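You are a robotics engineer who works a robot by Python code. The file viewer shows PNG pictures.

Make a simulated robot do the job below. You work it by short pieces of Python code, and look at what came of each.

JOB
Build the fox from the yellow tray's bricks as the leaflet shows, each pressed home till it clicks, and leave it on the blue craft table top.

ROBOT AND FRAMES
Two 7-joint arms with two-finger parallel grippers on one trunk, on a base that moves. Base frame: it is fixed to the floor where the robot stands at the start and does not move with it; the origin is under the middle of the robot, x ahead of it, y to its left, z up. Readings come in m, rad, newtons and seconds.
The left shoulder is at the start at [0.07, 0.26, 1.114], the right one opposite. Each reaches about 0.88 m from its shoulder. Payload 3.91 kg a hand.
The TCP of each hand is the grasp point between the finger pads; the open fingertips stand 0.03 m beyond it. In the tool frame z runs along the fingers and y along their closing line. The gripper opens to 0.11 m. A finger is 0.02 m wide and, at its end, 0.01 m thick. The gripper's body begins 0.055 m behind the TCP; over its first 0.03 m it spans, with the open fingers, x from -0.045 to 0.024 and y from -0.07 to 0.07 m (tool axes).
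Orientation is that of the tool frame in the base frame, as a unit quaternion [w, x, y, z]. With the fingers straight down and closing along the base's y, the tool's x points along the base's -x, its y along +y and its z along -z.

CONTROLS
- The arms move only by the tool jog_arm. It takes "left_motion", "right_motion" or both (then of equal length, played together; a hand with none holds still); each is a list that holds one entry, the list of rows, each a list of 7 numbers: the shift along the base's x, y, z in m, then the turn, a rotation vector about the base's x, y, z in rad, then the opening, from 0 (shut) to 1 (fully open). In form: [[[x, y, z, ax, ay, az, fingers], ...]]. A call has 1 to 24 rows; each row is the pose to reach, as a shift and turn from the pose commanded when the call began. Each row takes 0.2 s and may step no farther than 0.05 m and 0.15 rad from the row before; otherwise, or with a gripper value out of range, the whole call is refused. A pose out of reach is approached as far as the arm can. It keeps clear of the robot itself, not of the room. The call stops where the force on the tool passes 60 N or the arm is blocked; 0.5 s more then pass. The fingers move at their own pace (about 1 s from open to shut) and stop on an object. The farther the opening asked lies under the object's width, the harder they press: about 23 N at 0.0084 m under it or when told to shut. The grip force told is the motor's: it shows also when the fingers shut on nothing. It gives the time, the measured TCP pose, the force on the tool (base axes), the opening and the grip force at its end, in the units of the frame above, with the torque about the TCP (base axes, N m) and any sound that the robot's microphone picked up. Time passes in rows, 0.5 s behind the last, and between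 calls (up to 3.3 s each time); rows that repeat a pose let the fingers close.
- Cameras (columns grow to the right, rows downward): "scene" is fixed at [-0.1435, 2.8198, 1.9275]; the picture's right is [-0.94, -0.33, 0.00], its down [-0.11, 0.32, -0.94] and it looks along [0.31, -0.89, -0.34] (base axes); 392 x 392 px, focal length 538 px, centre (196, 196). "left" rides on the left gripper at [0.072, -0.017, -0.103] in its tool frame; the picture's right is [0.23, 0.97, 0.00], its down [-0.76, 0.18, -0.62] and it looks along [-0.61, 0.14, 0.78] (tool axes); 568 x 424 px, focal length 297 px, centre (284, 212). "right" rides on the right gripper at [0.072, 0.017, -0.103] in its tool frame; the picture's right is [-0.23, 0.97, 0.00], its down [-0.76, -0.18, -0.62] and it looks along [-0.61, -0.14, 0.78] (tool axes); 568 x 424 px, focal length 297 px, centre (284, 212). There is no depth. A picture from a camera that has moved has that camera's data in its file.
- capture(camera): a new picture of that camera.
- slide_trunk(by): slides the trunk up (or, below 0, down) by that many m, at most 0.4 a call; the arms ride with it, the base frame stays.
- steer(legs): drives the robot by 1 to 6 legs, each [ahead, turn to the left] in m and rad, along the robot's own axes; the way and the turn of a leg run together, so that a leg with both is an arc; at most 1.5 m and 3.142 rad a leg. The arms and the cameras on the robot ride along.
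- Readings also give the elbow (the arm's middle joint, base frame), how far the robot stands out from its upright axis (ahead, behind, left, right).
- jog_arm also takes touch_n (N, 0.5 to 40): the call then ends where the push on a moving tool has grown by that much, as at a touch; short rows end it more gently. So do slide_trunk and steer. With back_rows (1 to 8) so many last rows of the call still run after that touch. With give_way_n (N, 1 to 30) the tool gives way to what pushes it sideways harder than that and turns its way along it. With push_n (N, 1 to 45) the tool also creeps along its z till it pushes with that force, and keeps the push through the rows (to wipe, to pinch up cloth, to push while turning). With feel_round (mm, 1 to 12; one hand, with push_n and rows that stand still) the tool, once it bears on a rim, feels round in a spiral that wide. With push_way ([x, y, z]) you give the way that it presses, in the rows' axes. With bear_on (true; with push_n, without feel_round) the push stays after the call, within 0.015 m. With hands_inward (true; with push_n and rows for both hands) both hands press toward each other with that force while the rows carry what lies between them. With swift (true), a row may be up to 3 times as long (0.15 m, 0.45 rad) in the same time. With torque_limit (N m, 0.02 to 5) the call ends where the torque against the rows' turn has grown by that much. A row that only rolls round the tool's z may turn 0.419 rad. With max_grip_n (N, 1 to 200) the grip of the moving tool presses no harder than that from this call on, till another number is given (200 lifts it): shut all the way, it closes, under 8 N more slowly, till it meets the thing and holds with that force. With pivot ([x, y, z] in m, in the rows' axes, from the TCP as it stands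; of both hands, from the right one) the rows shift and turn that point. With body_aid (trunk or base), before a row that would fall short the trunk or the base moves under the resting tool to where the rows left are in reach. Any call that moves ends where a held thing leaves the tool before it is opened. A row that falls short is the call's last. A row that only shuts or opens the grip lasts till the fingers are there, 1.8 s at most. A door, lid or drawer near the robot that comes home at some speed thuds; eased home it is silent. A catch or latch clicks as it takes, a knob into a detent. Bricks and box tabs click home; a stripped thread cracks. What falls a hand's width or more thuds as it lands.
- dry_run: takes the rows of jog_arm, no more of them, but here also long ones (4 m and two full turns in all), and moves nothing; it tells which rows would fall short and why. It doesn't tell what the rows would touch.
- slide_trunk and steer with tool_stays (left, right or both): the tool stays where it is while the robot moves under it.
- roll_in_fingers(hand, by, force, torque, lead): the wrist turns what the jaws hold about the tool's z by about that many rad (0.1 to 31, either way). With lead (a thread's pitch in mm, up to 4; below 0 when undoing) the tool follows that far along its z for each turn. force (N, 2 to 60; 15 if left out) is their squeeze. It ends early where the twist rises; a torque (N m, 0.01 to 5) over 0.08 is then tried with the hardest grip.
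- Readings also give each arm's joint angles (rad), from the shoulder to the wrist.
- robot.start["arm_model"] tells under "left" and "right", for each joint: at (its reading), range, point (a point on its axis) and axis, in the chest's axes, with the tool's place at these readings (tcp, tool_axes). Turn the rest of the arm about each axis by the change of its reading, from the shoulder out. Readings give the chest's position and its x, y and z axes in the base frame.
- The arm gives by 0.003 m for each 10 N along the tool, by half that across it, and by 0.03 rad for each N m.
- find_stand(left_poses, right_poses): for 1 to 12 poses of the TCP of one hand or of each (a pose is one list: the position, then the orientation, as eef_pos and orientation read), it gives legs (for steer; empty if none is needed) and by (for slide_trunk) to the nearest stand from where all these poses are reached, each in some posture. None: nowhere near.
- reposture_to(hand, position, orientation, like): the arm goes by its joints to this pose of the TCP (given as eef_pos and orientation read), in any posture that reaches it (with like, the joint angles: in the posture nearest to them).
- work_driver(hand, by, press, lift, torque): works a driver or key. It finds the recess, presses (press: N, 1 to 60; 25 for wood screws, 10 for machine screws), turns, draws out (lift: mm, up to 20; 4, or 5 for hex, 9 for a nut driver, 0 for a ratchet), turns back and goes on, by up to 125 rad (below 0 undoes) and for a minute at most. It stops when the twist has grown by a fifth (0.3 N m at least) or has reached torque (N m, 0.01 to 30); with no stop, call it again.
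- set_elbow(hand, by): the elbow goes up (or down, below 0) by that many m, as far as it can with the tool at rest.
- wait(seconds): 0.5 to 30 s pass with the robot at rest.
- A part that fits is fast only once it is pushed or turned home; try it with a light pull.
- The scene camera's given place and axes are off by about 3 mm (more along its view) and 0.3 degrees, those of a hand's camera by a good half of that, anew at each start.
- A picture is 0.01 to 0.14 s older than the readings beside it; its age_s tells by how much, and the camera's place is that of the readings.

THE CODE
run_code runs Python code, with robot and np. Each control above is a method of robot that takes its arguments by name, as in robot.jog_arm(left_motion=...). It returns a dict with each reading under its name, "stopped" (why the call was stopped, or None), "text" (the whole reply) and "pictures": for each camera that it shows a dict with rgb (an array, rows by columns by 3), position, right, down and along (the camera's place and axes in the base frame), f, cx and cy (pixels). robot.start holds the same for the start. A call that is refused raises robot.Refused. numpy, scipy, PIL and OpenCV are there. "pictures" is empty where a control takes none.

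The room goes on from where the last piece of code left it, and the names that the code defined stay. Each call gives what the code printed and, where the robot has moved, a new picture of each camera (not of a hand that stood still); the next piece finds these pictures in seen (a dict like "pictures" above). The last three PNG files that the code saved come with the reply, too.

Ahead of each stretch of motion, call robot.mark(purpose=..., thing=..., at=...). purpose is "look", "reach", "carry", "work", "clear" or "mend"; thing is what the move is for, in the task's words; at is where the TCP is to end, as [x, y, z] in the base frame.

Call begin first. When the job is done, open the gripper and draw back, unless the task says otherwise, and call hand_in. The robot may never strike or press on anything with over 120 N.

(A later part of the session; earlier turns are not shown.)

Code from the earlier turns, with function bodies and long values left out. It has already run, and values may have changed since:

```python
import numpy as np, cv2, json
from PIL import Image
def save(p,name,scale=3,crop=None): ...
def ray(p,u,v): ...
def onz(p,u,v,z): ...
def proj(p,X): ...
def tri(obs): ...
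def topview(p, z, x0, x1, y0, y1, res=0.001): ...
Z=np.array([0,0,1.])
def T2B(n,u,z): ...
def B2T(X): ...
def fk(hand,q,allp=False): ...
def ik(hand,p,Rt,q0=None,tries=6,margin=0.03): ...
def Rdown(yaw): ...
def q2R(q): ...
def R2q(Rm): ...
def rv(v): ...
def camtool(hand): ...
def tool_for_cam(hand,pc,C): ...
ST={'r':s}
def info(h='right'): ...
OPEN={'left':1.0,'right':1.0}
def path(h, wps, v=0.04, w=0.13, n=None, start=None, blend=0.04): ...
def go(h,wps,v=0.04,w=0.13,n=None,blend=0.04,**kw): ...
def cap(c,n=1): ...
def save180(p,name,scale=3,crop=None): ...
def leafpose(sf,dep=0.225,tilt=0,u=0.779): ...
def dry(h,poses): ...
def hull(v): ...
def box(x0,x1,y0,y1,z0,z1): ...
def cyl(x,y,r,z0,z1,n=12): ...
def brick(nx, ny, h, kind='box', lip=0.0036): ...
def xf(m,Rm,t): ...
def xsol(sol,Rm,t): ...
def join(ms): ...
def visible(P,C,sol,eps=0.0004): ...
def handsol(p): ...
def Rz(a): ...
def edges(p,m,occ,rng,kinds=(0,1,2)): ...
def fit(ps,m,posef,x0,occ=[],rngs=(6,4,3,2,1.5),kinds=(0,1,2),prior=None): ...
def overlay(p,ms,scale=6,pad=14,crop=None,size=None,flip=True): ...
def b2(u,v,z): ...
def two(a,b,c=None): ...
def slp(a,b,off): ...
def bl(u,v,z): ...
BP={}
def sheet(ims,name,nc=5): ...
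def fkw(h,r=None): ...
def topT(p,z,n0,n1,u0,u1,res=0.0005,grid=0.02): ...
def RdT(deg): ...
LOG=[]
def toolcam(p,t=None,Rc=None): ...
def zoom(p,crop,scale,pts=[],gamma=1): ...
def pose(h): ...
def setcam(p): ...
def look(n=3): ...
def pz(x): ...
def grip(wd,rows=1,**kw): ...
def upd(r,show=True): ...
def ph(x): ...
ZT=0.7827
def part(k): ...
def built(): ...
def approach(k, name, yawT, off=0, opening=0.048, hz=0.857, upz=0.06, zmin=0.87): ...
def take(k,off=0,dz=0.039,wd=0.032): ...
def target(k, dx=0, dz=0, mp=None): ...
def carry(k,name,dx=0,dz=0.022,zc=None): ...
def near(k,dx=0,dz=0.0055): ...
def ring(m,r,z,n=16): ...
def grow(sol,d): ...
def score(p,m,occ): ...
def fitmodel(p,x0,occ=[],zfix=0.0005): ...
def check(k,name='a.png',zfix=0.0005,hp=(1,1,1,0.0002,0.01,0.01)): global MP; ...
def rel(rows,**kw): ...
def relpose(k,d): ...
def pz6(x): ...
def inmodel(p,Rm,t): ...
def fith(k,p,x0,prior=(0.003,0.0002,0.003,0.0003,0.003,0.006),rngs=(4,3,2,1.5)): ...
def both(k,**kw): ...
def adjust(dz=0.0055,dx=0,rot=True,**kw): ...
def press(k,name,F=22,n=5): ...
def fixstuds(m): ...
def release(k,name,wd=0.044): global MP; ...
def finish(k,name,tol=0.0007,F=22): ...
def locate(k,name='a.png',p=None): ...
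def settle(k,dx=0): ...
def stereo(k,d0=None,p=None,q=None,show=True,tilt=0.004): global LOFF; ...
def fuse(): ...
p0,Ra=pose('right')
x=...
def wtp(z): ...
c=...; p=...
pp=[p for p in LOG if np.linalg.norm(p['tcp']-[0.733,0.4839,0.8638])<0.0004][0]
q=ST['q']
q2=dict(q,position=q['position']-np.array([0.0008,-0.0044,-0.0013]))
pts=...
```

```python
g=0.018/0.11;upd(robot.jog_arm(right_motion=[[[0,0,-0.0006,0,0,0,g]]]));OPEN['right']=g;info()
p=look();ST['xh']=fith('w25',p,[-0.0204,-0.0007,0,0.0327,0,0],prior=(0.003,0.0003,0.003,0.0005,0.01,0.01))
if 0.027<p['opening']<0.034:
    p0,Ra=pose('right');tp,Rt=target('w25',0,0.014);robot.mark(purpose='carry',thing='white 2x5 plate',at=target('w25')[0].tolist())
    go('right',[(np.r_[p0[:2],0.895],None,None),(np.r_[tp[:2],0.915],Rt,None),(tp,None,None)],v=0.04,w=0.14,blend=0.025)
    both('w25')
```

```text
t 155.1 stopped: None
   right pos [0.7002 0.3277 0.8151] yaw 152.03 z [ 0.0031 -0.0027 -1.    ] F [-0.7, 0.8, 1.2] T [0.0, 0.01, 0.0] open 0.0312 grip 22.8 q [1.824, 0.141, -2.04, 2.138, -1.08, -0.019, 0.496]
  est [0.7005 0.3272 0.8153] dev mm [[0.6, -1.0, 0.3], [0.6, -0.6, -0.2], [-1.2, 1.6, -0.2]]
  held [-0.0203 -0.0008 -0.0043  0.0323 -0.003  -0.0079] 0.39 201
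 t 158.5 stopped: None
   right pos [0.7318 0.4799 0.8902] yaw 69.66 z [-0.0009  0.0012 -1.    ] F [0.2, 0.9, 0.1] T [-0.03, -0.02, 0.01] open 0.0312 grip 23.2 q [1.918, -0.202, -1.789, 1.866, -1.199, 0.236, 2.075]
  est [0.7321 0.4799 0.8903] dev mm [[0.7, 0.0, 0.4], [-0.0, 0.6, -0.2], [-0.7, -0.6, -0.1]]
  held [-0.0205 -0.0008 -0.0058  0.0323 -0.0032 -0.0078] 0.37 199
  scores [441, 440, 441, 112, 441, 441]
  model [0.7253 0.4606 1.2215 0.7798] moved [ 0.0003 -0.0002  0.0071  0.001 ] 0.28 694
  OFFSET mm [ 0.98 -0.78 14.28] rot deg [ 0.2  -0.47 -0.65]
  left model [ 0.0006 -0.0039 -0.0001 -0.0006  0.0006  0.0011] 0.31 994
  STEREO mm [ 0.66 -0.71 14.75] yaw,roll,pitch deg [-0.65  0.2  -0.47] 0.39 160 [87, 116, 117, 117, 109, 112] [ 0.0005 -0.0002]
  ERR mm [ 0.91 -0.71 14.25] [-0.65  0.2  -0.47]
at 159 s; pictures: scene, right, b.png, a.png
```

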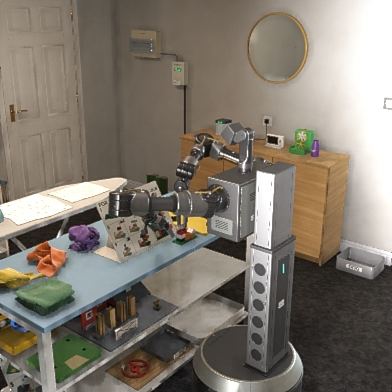

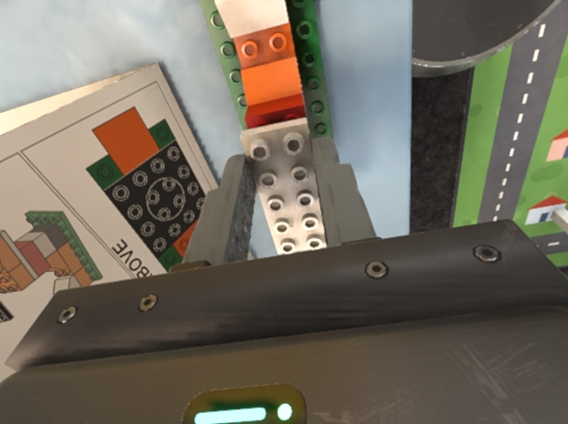

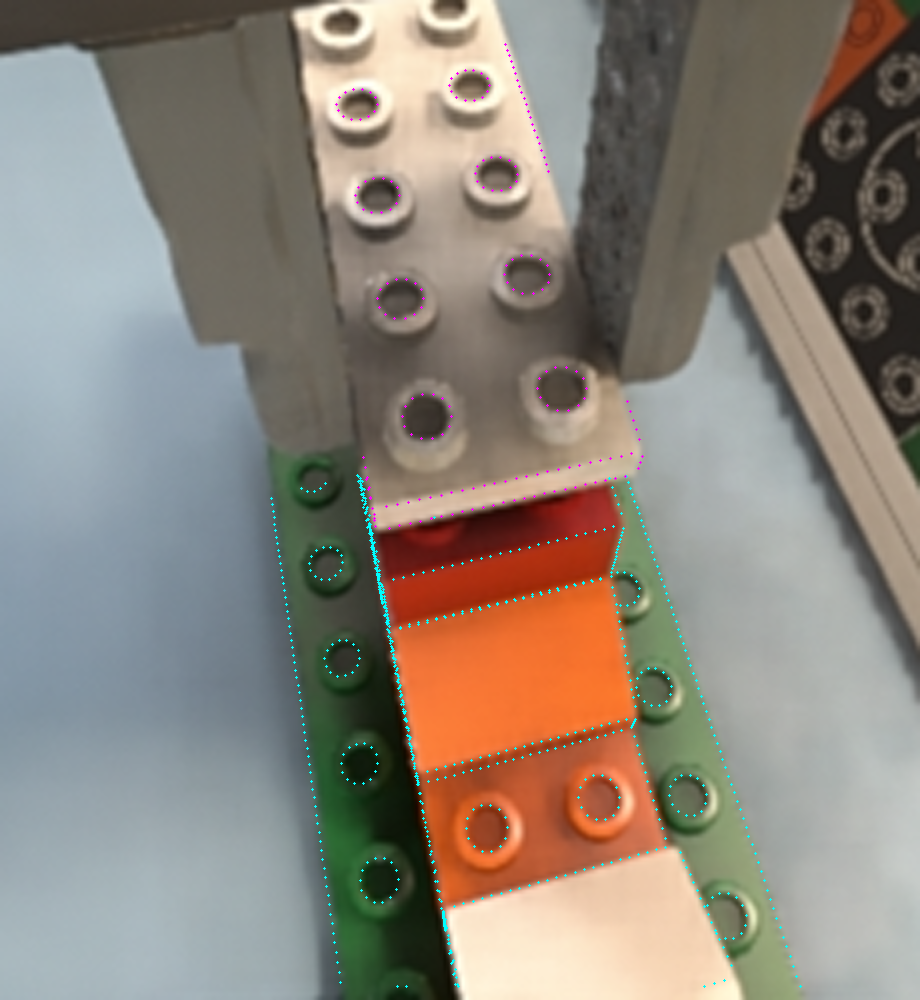

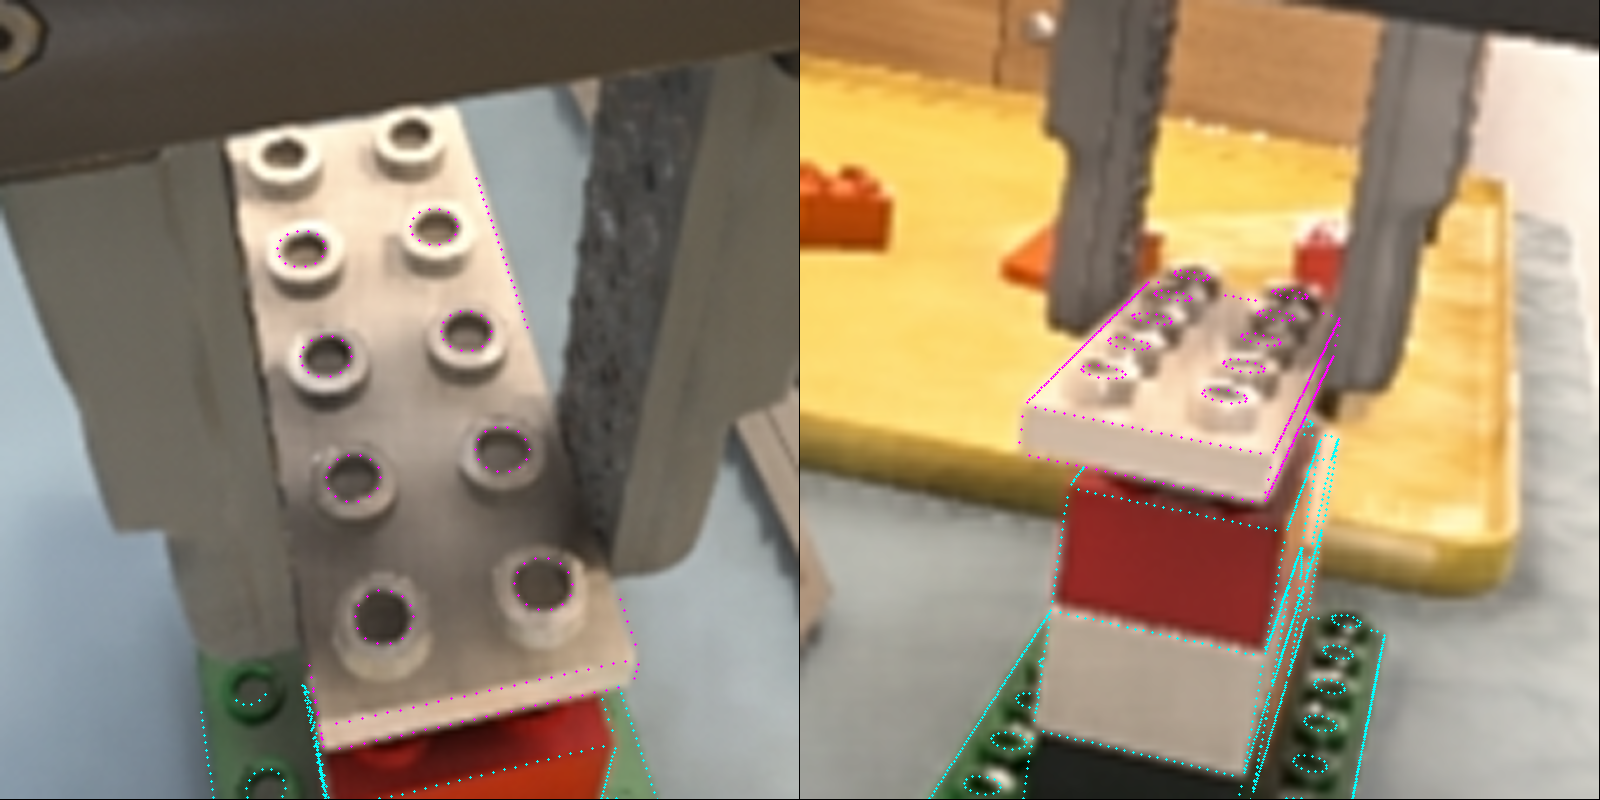

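```python
settle('w25')
```

```text
settle
 t 159.3 stopped: None
   right pos [0.7305 0.4789 0.8815] yaw 70.25 z [-0.0004  0.0021 -1.    ] F [-0.7, 0.1, -0.2] T [0.03, -0.01, -0.01] open 0.0312 grip 23.0 q [1.901, -0.204, -1.803, 1.866, -1.192, 0.216, 2.065]
  est [0.7308 0.4789 0.8817] dev mm [[0.5, -0.1, 0.3], [-0.9, 0.1, -0.3], [0.4, -0.0, -0.1]]
  held [-0.0204 -0.0008 -0.0074  0.0322 -0.0033 -0.0077] 0.35 200
  scores [434, 434, 434, 435, 435, 435]
  model [0.725  0.4605 1.2185 0.7804] moved [-0.0002 -0.0001 -0.003   0.0006] 0.26 675
  OFFSET mm [-0.25  0.34  5.11] rot deg [ 0.28 -0.54  0.02]
  left model [ 0.0009 -0.0035  0.0035 -0.0011  0.0009  0.0014] 0.3 943
  STEREO mm [-0.48  0.38  5.44] yaw,roll,pitch deg [ 0.02  0.28 -0.54] 0.34 170 [128, 131, 131, 131, 110, 109] [ 0.0003 -0.0004]
  ERR mm [-0.23  0.38  4.94] [ 0.02  0.28 -0.54]
at 159 s; pictures: scene, right, b.png, a.png
```

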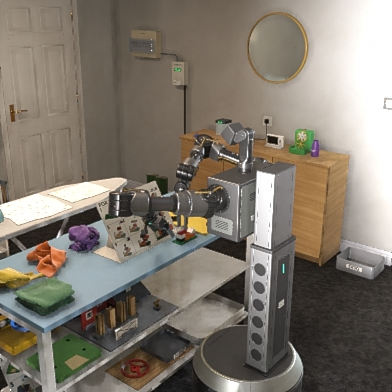

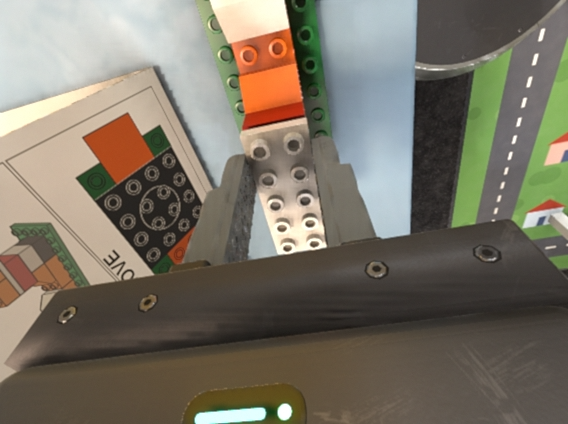

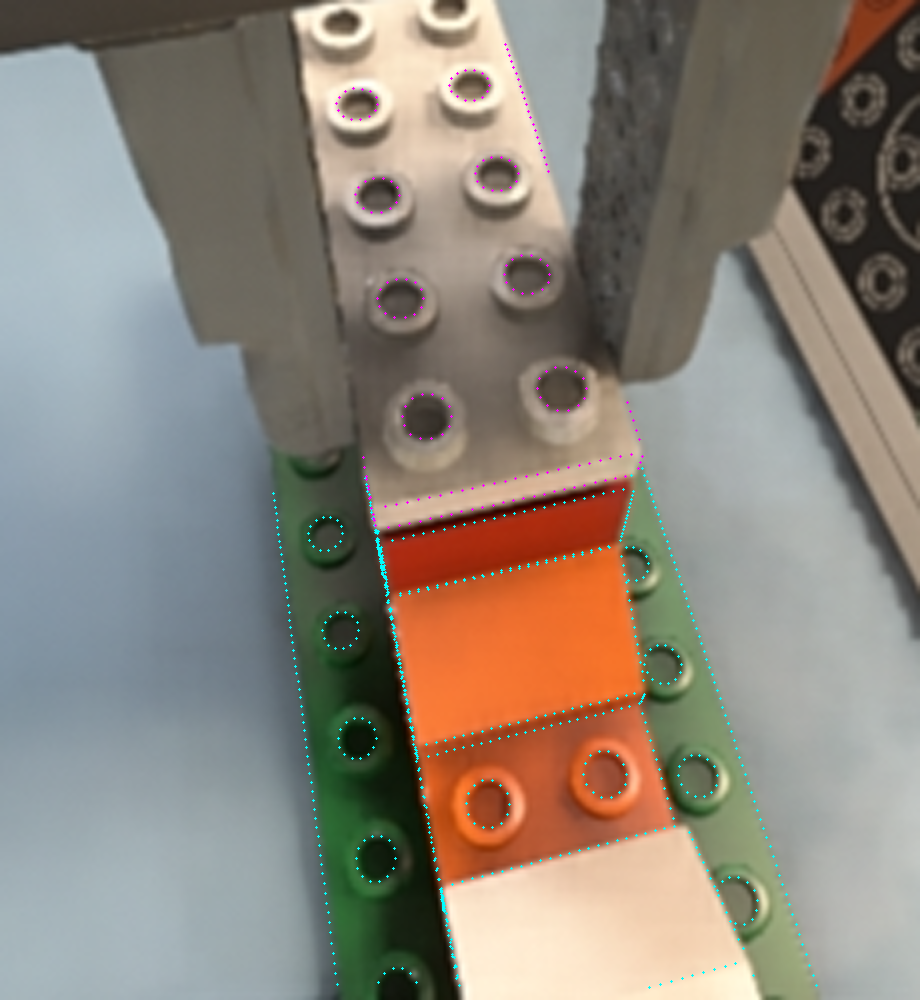

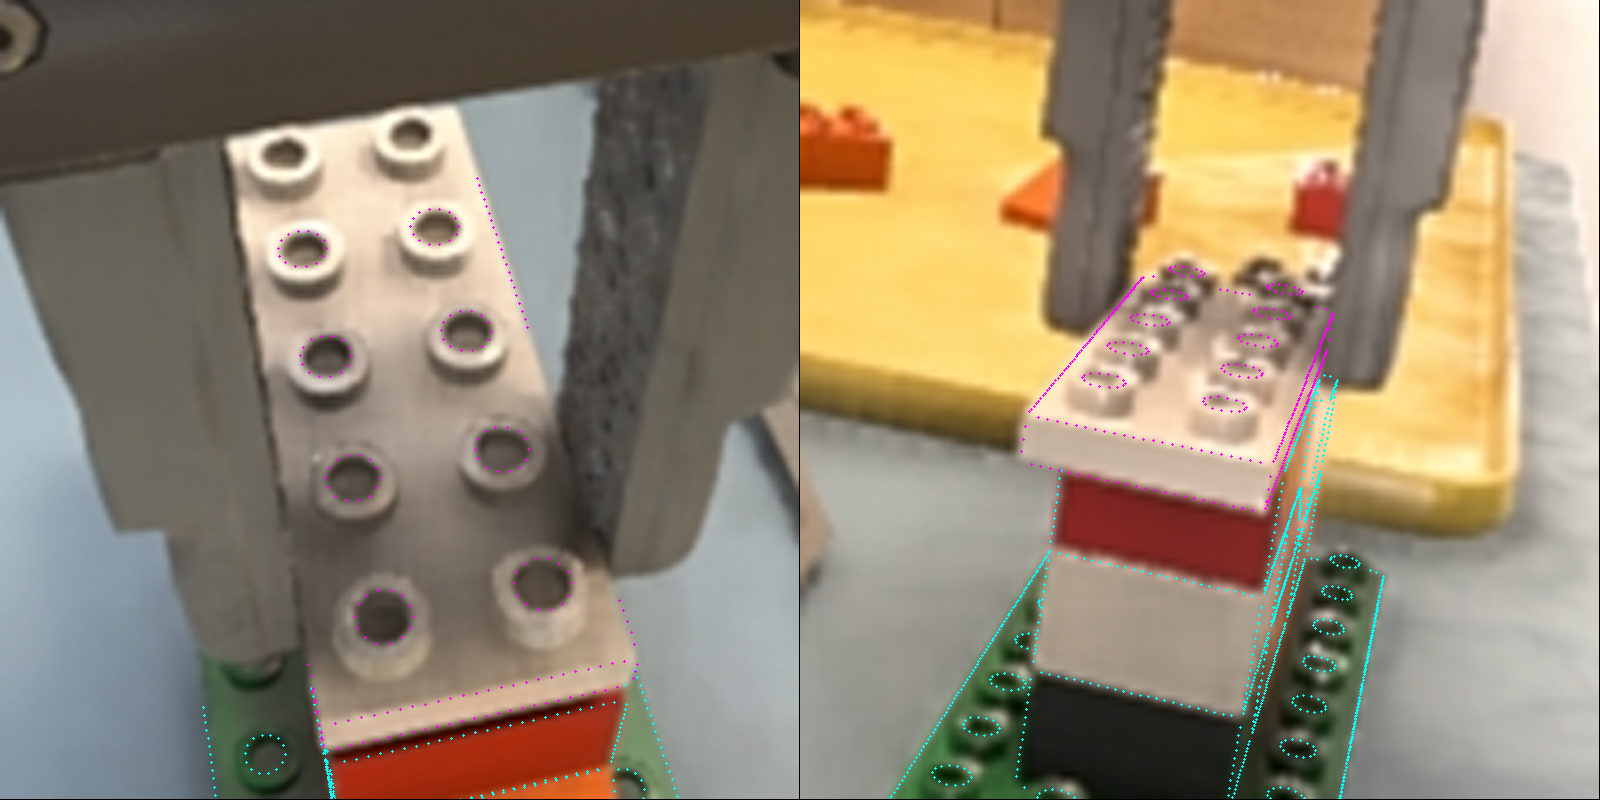

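```python
finish('w25','white 2x5 plate')
```

```text
t 160.6 stopped: None
  >> heard: click
   right pos [0.7296 0.4793 0.8754] yaw 70.06 z [ 0.0052  0.0016 -1.    ] F [0.1, -1.6, 21.5] T [-0.05, -0.01, -0.06] open 0.0312 grip 22.3 q [1.887, -0.209, -1.812, 1.859, -1.192, 0.201, 2.063]
  est [0.73   0.4792 0.8761] dev mm [[0.7, -0.2, 1.4], [-0.2, 0.3, -1.0], [-0.5, -0.0, -0.4]]
  held [-0.0205 -0.0008 -0.0086  0.0323 -0.0035 -0.0068] 0.27 201
  scores [393, 393, 108, 393, 393, 393]
  model [0.7239 0.4605 1.2156 0.7806] moved [-0.0012  0.     -0.0029  0.0003] 0.28 629
  OFFSET mm [ 0.31 -0.04 -0.69] rot deg [-0.06 -0.57 -0.05]
  left model [ 0.0027 -0.0039  0.0024 -0.0018  0.0001  0.0009] 0.28 836
  STEREO mm [-0.01  0.02 -0.23] yaw,roll,pitch deg [-0.05 -0.06 -0.57] 0.44 181 [90, 120, 120, 121, 112, 114] [ 0.0005 -0.0001]
  ERR mm [ 0.24  0.02 -0.73] [-0.05 -0.06 -0.57]
CLICK True
at 161 s; pictures: scene, right, b.png, a.png
```

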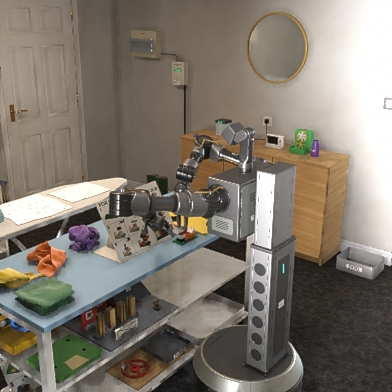

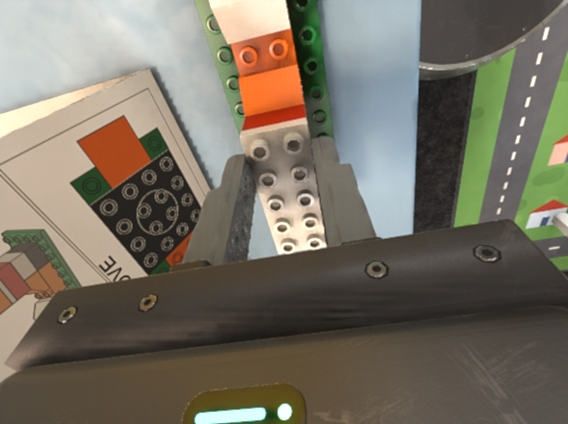

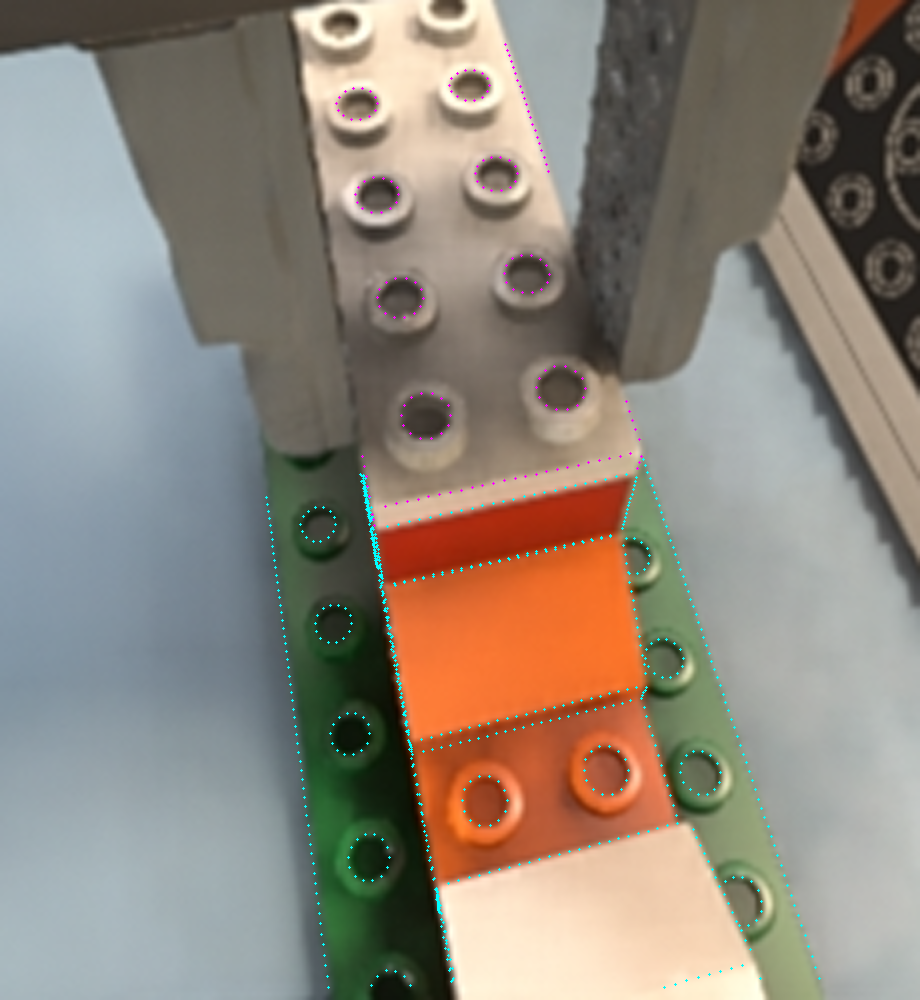

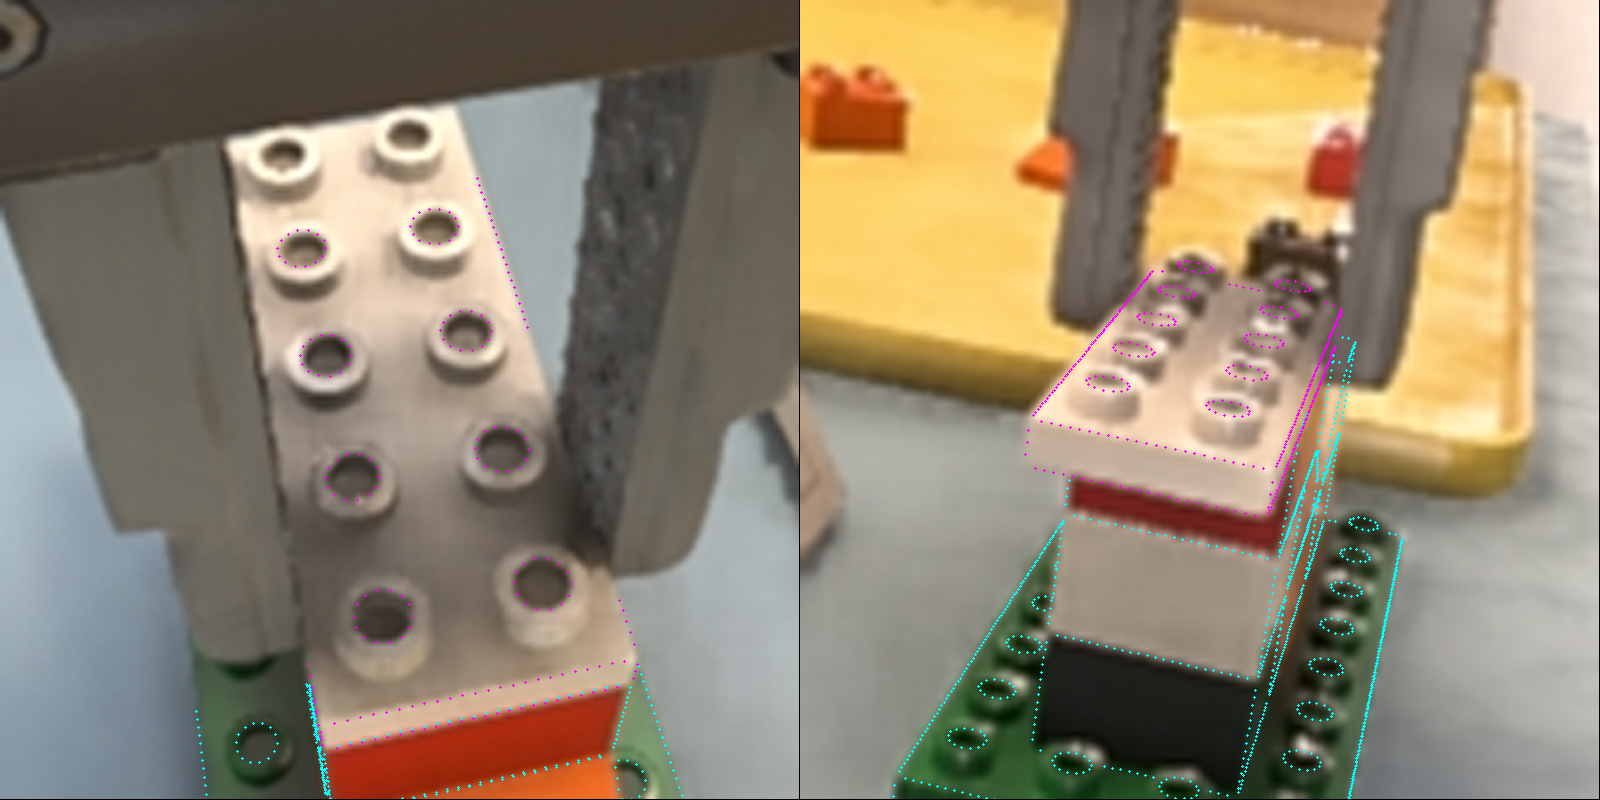

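```python
x=BP['osl3'];release('w25','white 2x5 plate');p0,Ra=pose('right')
if dry('right',[(p0+0.04*Z,Ra),([x[0],x[1],0.857],RdT(68)),([x[0],x[1],0.82],RdT(68))]):
    approach('osl3','orange 2x3 slope brick',68,off=-0.0105,upz=0.04,zmin=0.885)
```

```text
t 161.8 stopped: None
   right pos [0.7293 0.4793 0.8752] yaw 70.09 z [-0.0064 -0.0004 -1.    ] F [-0.5, -0.8, 0.0] T [-0.01, -0.02, -0.01] open 0.0437 grip 0.0 q [1.888, -0.208, -1.808, 1.861, -1.196, 0.211, 2.063]
  est [0.73   0.4788 0.8759] dev mm [[1.3, -0.9, 1.5], [-1.2, 1.0, -0.7], [-0.1, -0.1, -0.7]]
  scores [835, 835, 835, 835, 835, 814]
  model [0.7239 0.4608 1.2116 0.7798] moved [ 0.      0.0004 -0.004  -0.0008] 0.25 1294
every row is in reach
 t 164.6 stopped: None
   right pos [0.6969 0.1347 0.8553] yaw 48.29 z [ 0.0042 -0.0012 -1.    ] F [0.2, -0.8, 0.5] T [0.01, 0.0, 0.03] open 0.0467 grip 0.0 q [1.88, 0.67, -2.012, 2.087, -1.239, 0.079, 1.751]
  est [0.6975 0.1348 0.8562] dev mm [[1.2, 0.1, 1.8], [-1.3, -0.5, -0.7], [0.1, 0.4, -1.1]]
  brick [0.7027 0.1446 0.8612 0.7828] moved [-0.0029  0.0024  0.0165  0.0001] 0.19 243 177 [0.1684 0.2912 0.    ]
at 165 s; pictures: scene, right, a.png
```

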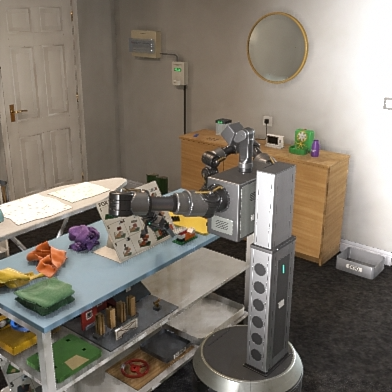

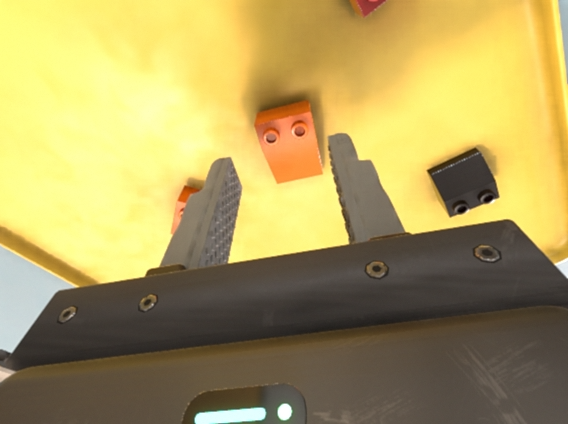

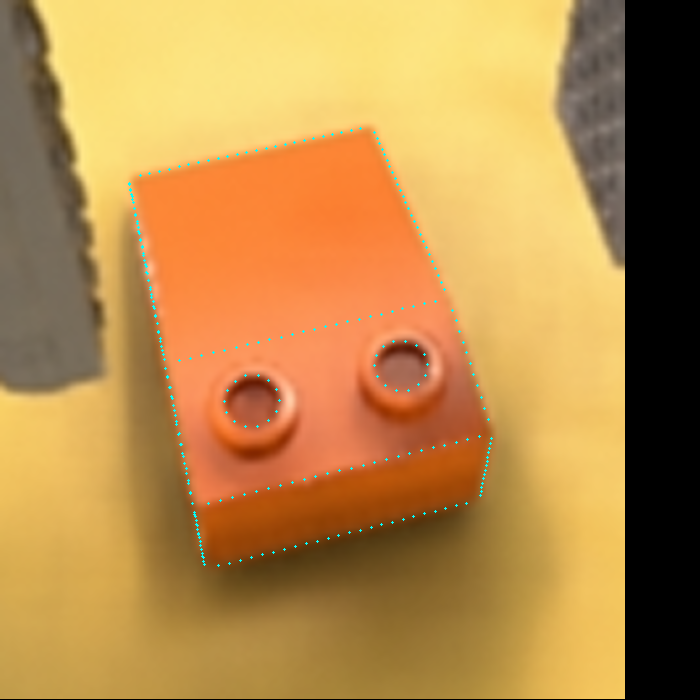

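```python
def take(k,off=0,dz=0.039,wd=0.032):
    x=BP[k];p=LOG[-1];c=np.array([x[0],x[1],x[3]+0.01]);d=c-p['position'];c=c+d*(ZT-x[3])/d[2]
    yw=x[2]+ST['dy'];tp=np.r_[c[:2],ZT+dz]+Rz(yw)@[off,0.0007,0]
    go('right',[(tp+0.016*Z,Rdown(yw),None),(tp,None,None)],v=0.014,blend=0.006);z=pose('right')[0][2]
    grip(wd-0.014)
    p=look();x0=[off,-0.0007,-ST['dy'],z-ZT,0,0]
    ST['xh']=fith(k,p,x0);ST['pick']=p
    ok=wd-0.004<p['opening']<wd+0.002;print('  gripped',ok);return ok
if take('osl3',off=-0.011,dz=0.038):
    carry('osl3','orange 2x3 slope brick',dz=0.014,zc=0.93);stereo('osl3');e=fuse()
    if np.hypot(*e[:2])<0.005: settle('osl3')
```

```text
t 166.0 stopped: None
   right pos [0.6966 0.1366 0.8203] yaw 49.50 z [-0.0004 -0.0031 -1.    ] F [0.3, -0.2, -0.4] T [0.01, -0.02, -0.02] open 0.0467 grip 0.1 q [1.799, 0.66, -2.03, 2.061, -1.208, 0.005, 1.714]
 t 166.7 stopped: None
   right pos [0.6963 0.1368 0.8205] yaw 49.56 z [-0.0017 -0.0017 -1.    ] F [0.7, -0.2, 0.5] T [0.01, 0.0, -0.01] open 0.0306 grip 22.9 q [1.799, 0.66, -2.03, 2.061, -1.208, 0.007, 1.712]
  est [0.6967 0.1364 0.821 ] dev mm [[0.9, -0.7, 1.1], [0.2, 0.3, -0.0], [-1.0, 0.4, -1.0]]
  held [-0.0096 -0.0006 -0.0006  0.0377  0.0001  0.0031] 0.2 141
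  gripped True
 t 169.8 stopped: None
   right pos [0.7401 0.5061 0.9024] yaw 69.47 z [ 0.0002  0.0001 -1.    ] F [-0.1, -1.6, -0.7] T [0.0, 0.03, 0.01] open 0.0306 grip 23.7 q [1.972, -0.272, -1.798, 1.778, -1.164, 0.302, 2.072]
  est [0.7405 0.5063 0.9029] dev mm [[0.9, 0.2, 1.0], [-0.8, 0.1, -0.0], [-0.1, -0.4, -0.9]]
  held [-0.0096 -0.0005 -0.0011  0.0379  0.0004  0.0047] 0.28 139
  scores [587, 587, 574, 587, 587, 493]
  model [0.7237 0.4617 1.2086 0.7795] moved [-0.0002  0.0009 -0.003  -0.0003] 0.24 863
  OFFSET mm [ 1.24 -0.44 15.18] rot deg [-0.07  0.24  0.2 ]
  left model [ 0.0016 -0.0028  0.0072  0.      0.0029  0.003 ] 0.32 1206
  STEREO mm [ 0.89 -0.36 15.75] yaw,roll,pitch deg [ 0.2  -0.07  0.24] 0.34 138 [61, 89, 89, 89, 89, 71] [0.0006 0.0002]
  ERR mm [ 1.14 -0.36 15.25] [ 0.2  -0.07  0.24]
  settle
 t 170.5 stopped: None
   right pos [0.7396 0.5056 0.8939] yaw 69.51 z [ 0.0011  0.0002 -1.    ] F [0.1, 0.3, -0.4] T [0.02, -0.03, 0.0] open 0.0306 grip 23.4 q [1.955, -0.274, -1.81, 1.782, -1.159, 0.281, 2.073]
  est [0.7399 0.5051 0.8944] dev mm [[0.5, -1.0, 1.0], [-0.4, 0.8, -0.0], [-0.1, 0.2, -1.0]]
  held [-0.0096 -0.0005 -0.0007  0.0378  0.0001  0.0056] 0.25 139
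  scores [521, 521, 521, 145, 420, 521]
  model [0.7239 0.4611 1.2084 0.7796] moved [ 0.0002 -0.0007 -0.0002  0.0001] 0.31 874
  OFFSET mm [0.48 0.19 6.65] rot deg [-0.1   0.28  0.22]
  left model [ 0.0015 -0.0022  0.0079 -0.      0.0032  0.0019] 0.32 1093
  STEREO mm [0.4  0.21 6.78] yaw,roll,pitch deg [ 0.22 -0.1   0.28] 0.33 137 [88, 88, 88, 88, 86, 65] [ 0.0001 -0.    ]
  ERR mm [0.65 0.21 6.28] [ 0.22 -0.1   0.28]
at 170 s; pictures: scene, right, b.png, a.png
```

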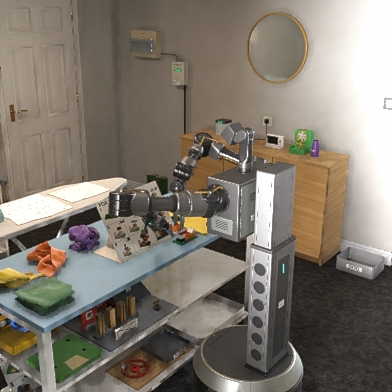

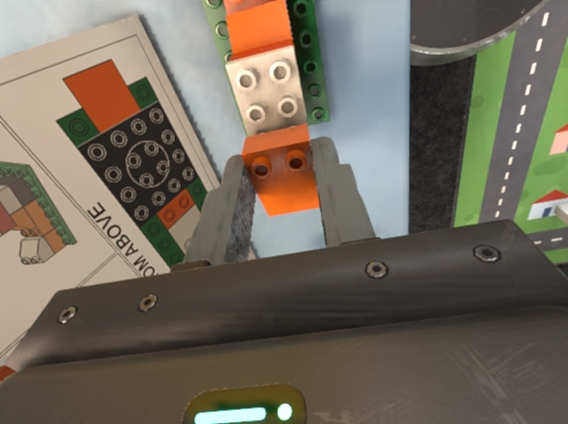

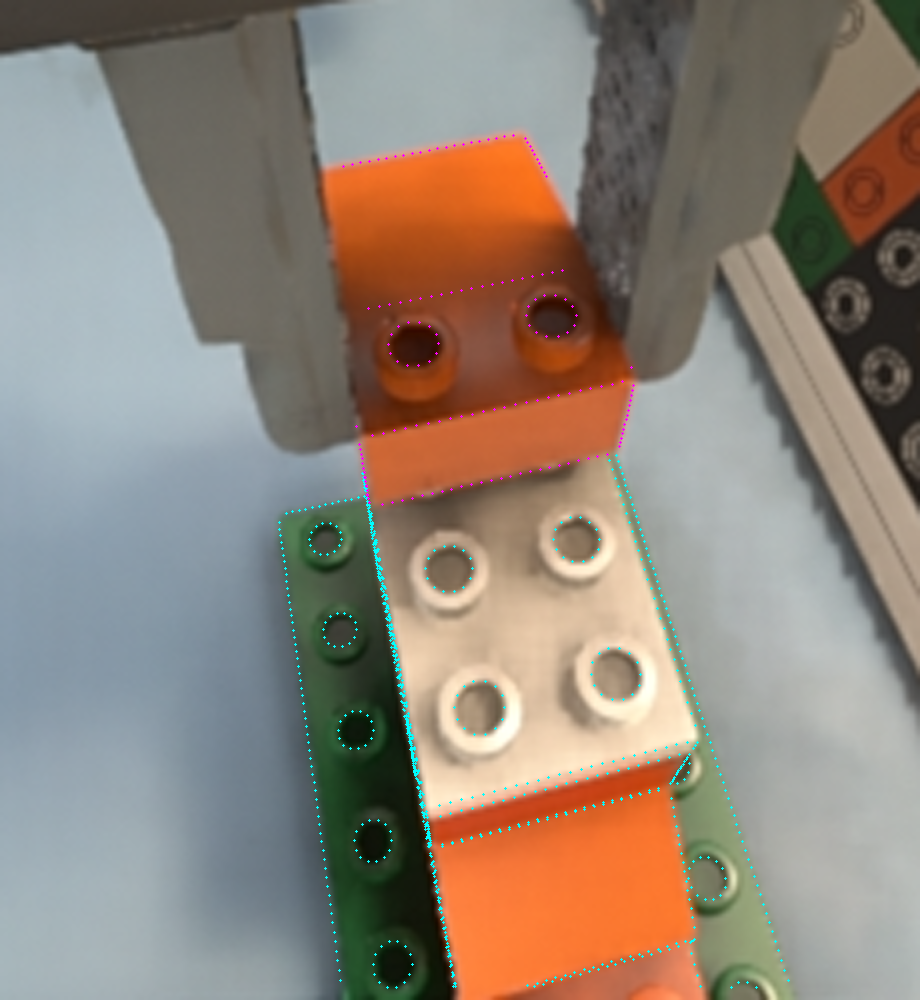

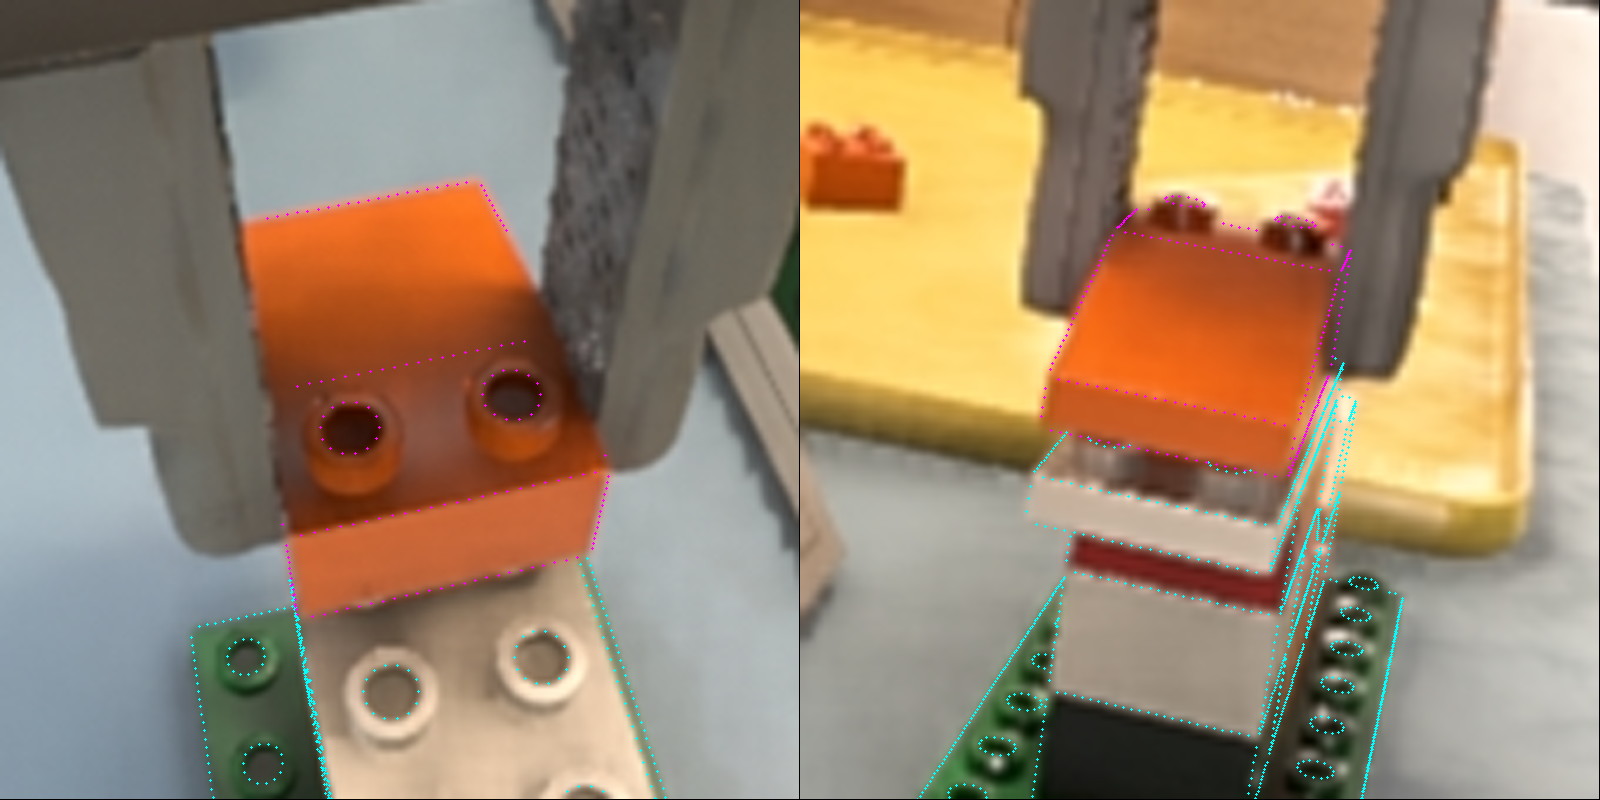

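```python
ST['e'][0]=0.0009
finish('osl3','orange 2x3 slope brick')
```

```text
t 171.0 stopped: None
   right pos [0.7401 0.5045 0.8922] yaw 69.46 z [ 0.0004  0.     -1.    ] F [0.0, -1.0, 0.3] T [0.0, 0.0, 0.01] open 0.0306 grip 23.2 q [1.951, -0.274, -1.813, 1.78, -1.159, 0.279, 2.072]
  est [0.7406 0.5047 0.8929] dev mm [[1.1, 0.3, 1.5], [-0.6, -0.4, -0.2], [-0.4, 0.0, -1.2]]
  held [-0.0098 -0.0004 -0.0012  0.0381  0.0003  0.0048] 0.21 139
  scores [561, 561, 561, 151, 561, 461]
  model [0.7242 0.4611 1.2081 0.7796] moved [ 0.0003  0.0001 -0.0003  0.    ] 0.27 866
  OFFSET mm [ 0.28 -0.29  4.81] rot deg [-0.07  0.26  0.18]
  left model [ 0.0011 -0.0022  0.0091  0.      0.0031  0.0019] 0.32 1067
  STEREO mm [-0.07 -0.21  5.38] yaw,roll,pitch deg [ 0.18 -0.07  0.26] 0.31 138 [59, 95, 95, 94, 94, 81] [ 0.0006 -0.0002]
  ERR mm [ 0.18 -0.21  4.88] [ 0.18 -0.07  0.26]
 t 172.3 stopped: None
  >> heard: click
   right pos [0.7386 0.5053 0.8875] yaw 69.46 z [ 0.0057  0.0003 -1.    ] F [1.2, -2.4, 22.6] T [-0.08, 0.0, 0.01] open 0.0306 grip 23.0 q [1.939, -0.276, -1.82, 1.778, -1.157, 0.264, 2.07]
  est [0.739  0.5051 0.888 ] dev mm [[0.8, -0.3, 1.0], [-0.9, -0.1, -1.0], [0.1, 0.4, -0.0]]
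  held [-0.0097 -0.0004 -0.0009  0.038  -0.0003  0.0052] 0.22 140
  scores [439, 440, 155, 440, 441, 330]
  model [0.7237 0.4614 1.2154 0.7791] moved [-0.0005  0.0003  0.0073 -0.0005] 0.39 853
  OFFSET mm [0.05 0.21 0.46] rot deg [-0.31  0.16 -0.21]
  left model [ 0.002  -0.0047  0.0066  0.0003  0.0014  0.0017] 0.29 953
  STEREO mm [-0.1   0.24  0.71] yaw,roll,pitch deg [-0.21 -0.31  0.16] 0.38 136 [51, 82, 83, 83, 83, 49] [ 0.0003 -0.0002]
  ERR mm [0.15 0.24 0.21] [-0.21 -0.31  0.16]
CLICK True
at 172 s; pictures: scene, right, b.png, a.png
```

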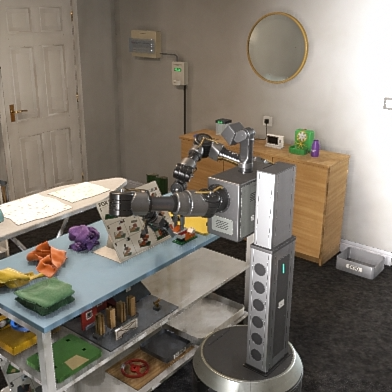

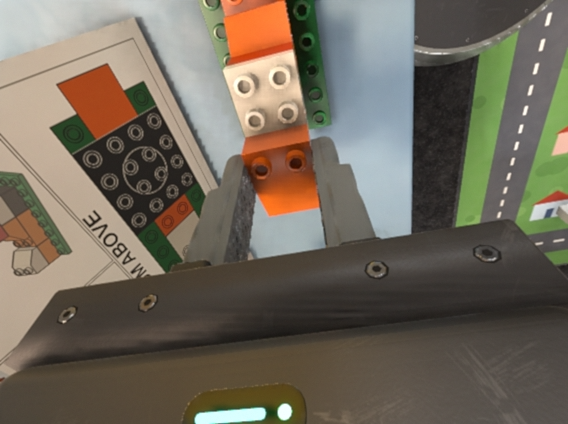

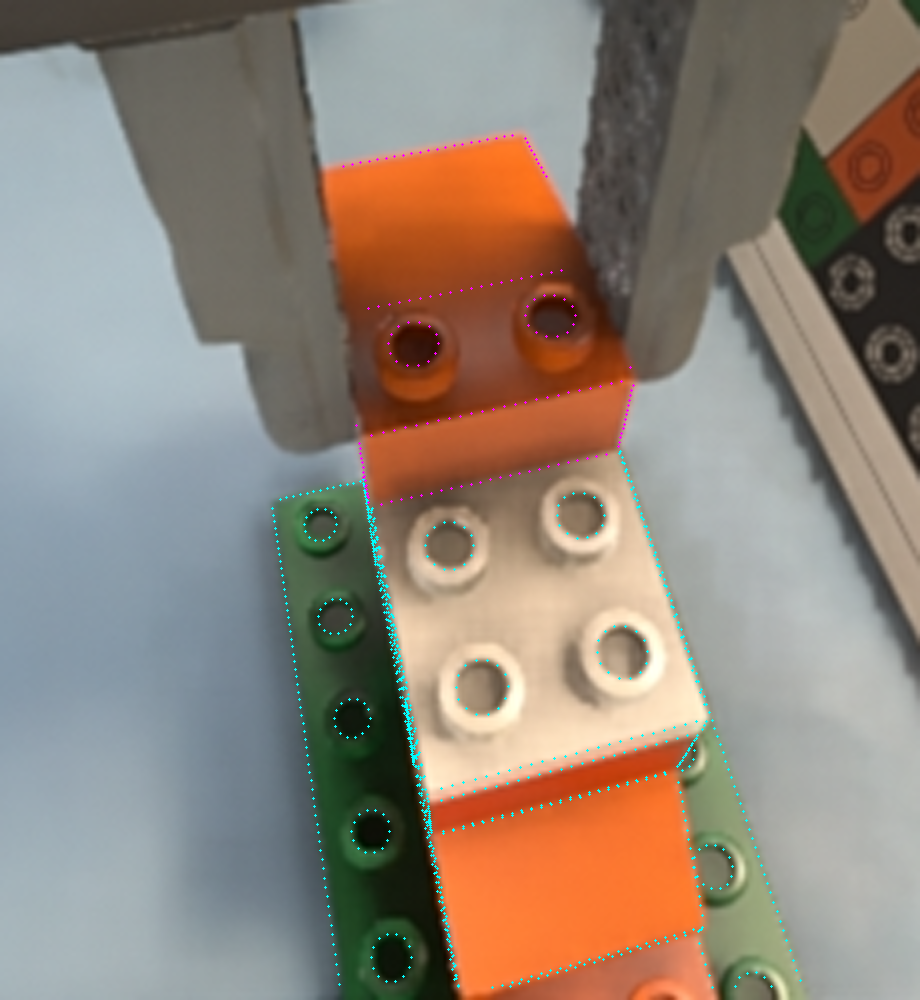

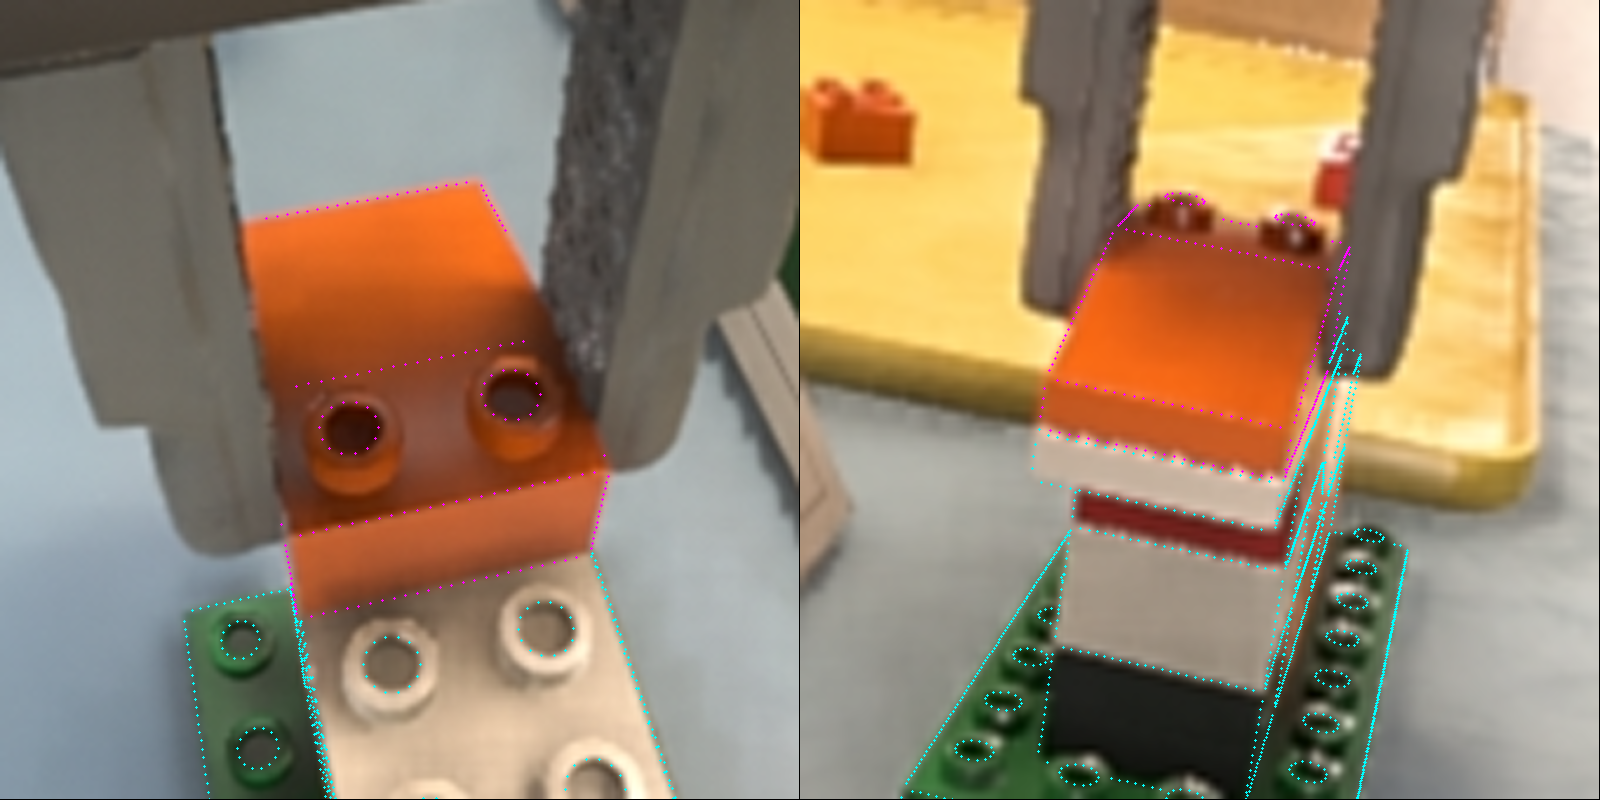

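```python
x=BP['o22b'];x[:2]+=[-0.003,0.003];release('osl3','orange 2x3 slope brick');p0,Ra=pose('right')
if dry('right',[(p0+0.045*Z,Ra),([x[0],x[1],0.857],RdT(122)),([x[0],x[1],0.82],RdT(122))]):
    approach('o22b','orange 2x2 brick',122,upz=0.045,zmin=0.885)
```

```text
t 173.2 stopped: None
   right pos [0.7387 0.504  0.888 ] yaw 69.46 z [ 0.0032 -0.0003 -1.    ] F [-0.4, -0.1, -0.5] T [0.0, -0.02, 0.0] open 0.0445 grip 0.1 q [1.941, -0.272, -1.815, 1.789, -1.161, 0.264, 2.077]
  est [0.7393 0.5038 0.8885] dev mm [[1.3, -0.4, 1.1], [-0.6, 0.1, -1.1], [-0.7, 0.2, 0.0]]
  scores [574, 573, 574, 182, 485, 574]
  model [0.7247 0.4605 1.2099 0.779 ] moved [ 0.001  -0.001  -0.0055 -0.0001] 0.4 1140
every row is in reach
 t 176.2 stopped: None
   right pos [0.7839 0.1214 0.8582] yaw 102.44 z [-0.0006  0.0027 -1.    ] F [-0.4, -0.4, 0.2] T [0.02, 0.01, -0.02] open 0.0475 grip 0.1 q [1.925, 0.49, -2.164, 1.719, -1.107, 0.243, 0.623]
  est [0.7844 0.1215 0.8587] dev mm [[0.9, 0.1, 1.1], [-1.0, -0.9, -0.7], [0.0, 0.7, -0.3]]
  brick [0.7824 0.1221 1.8096 0.7827] moved [-0.001   0.0012  0.0219 -0.    ] 0.24 236 145 [0.2509 0.2961 0.    ]
at 176 s; pictures: scene, right, a.png
```

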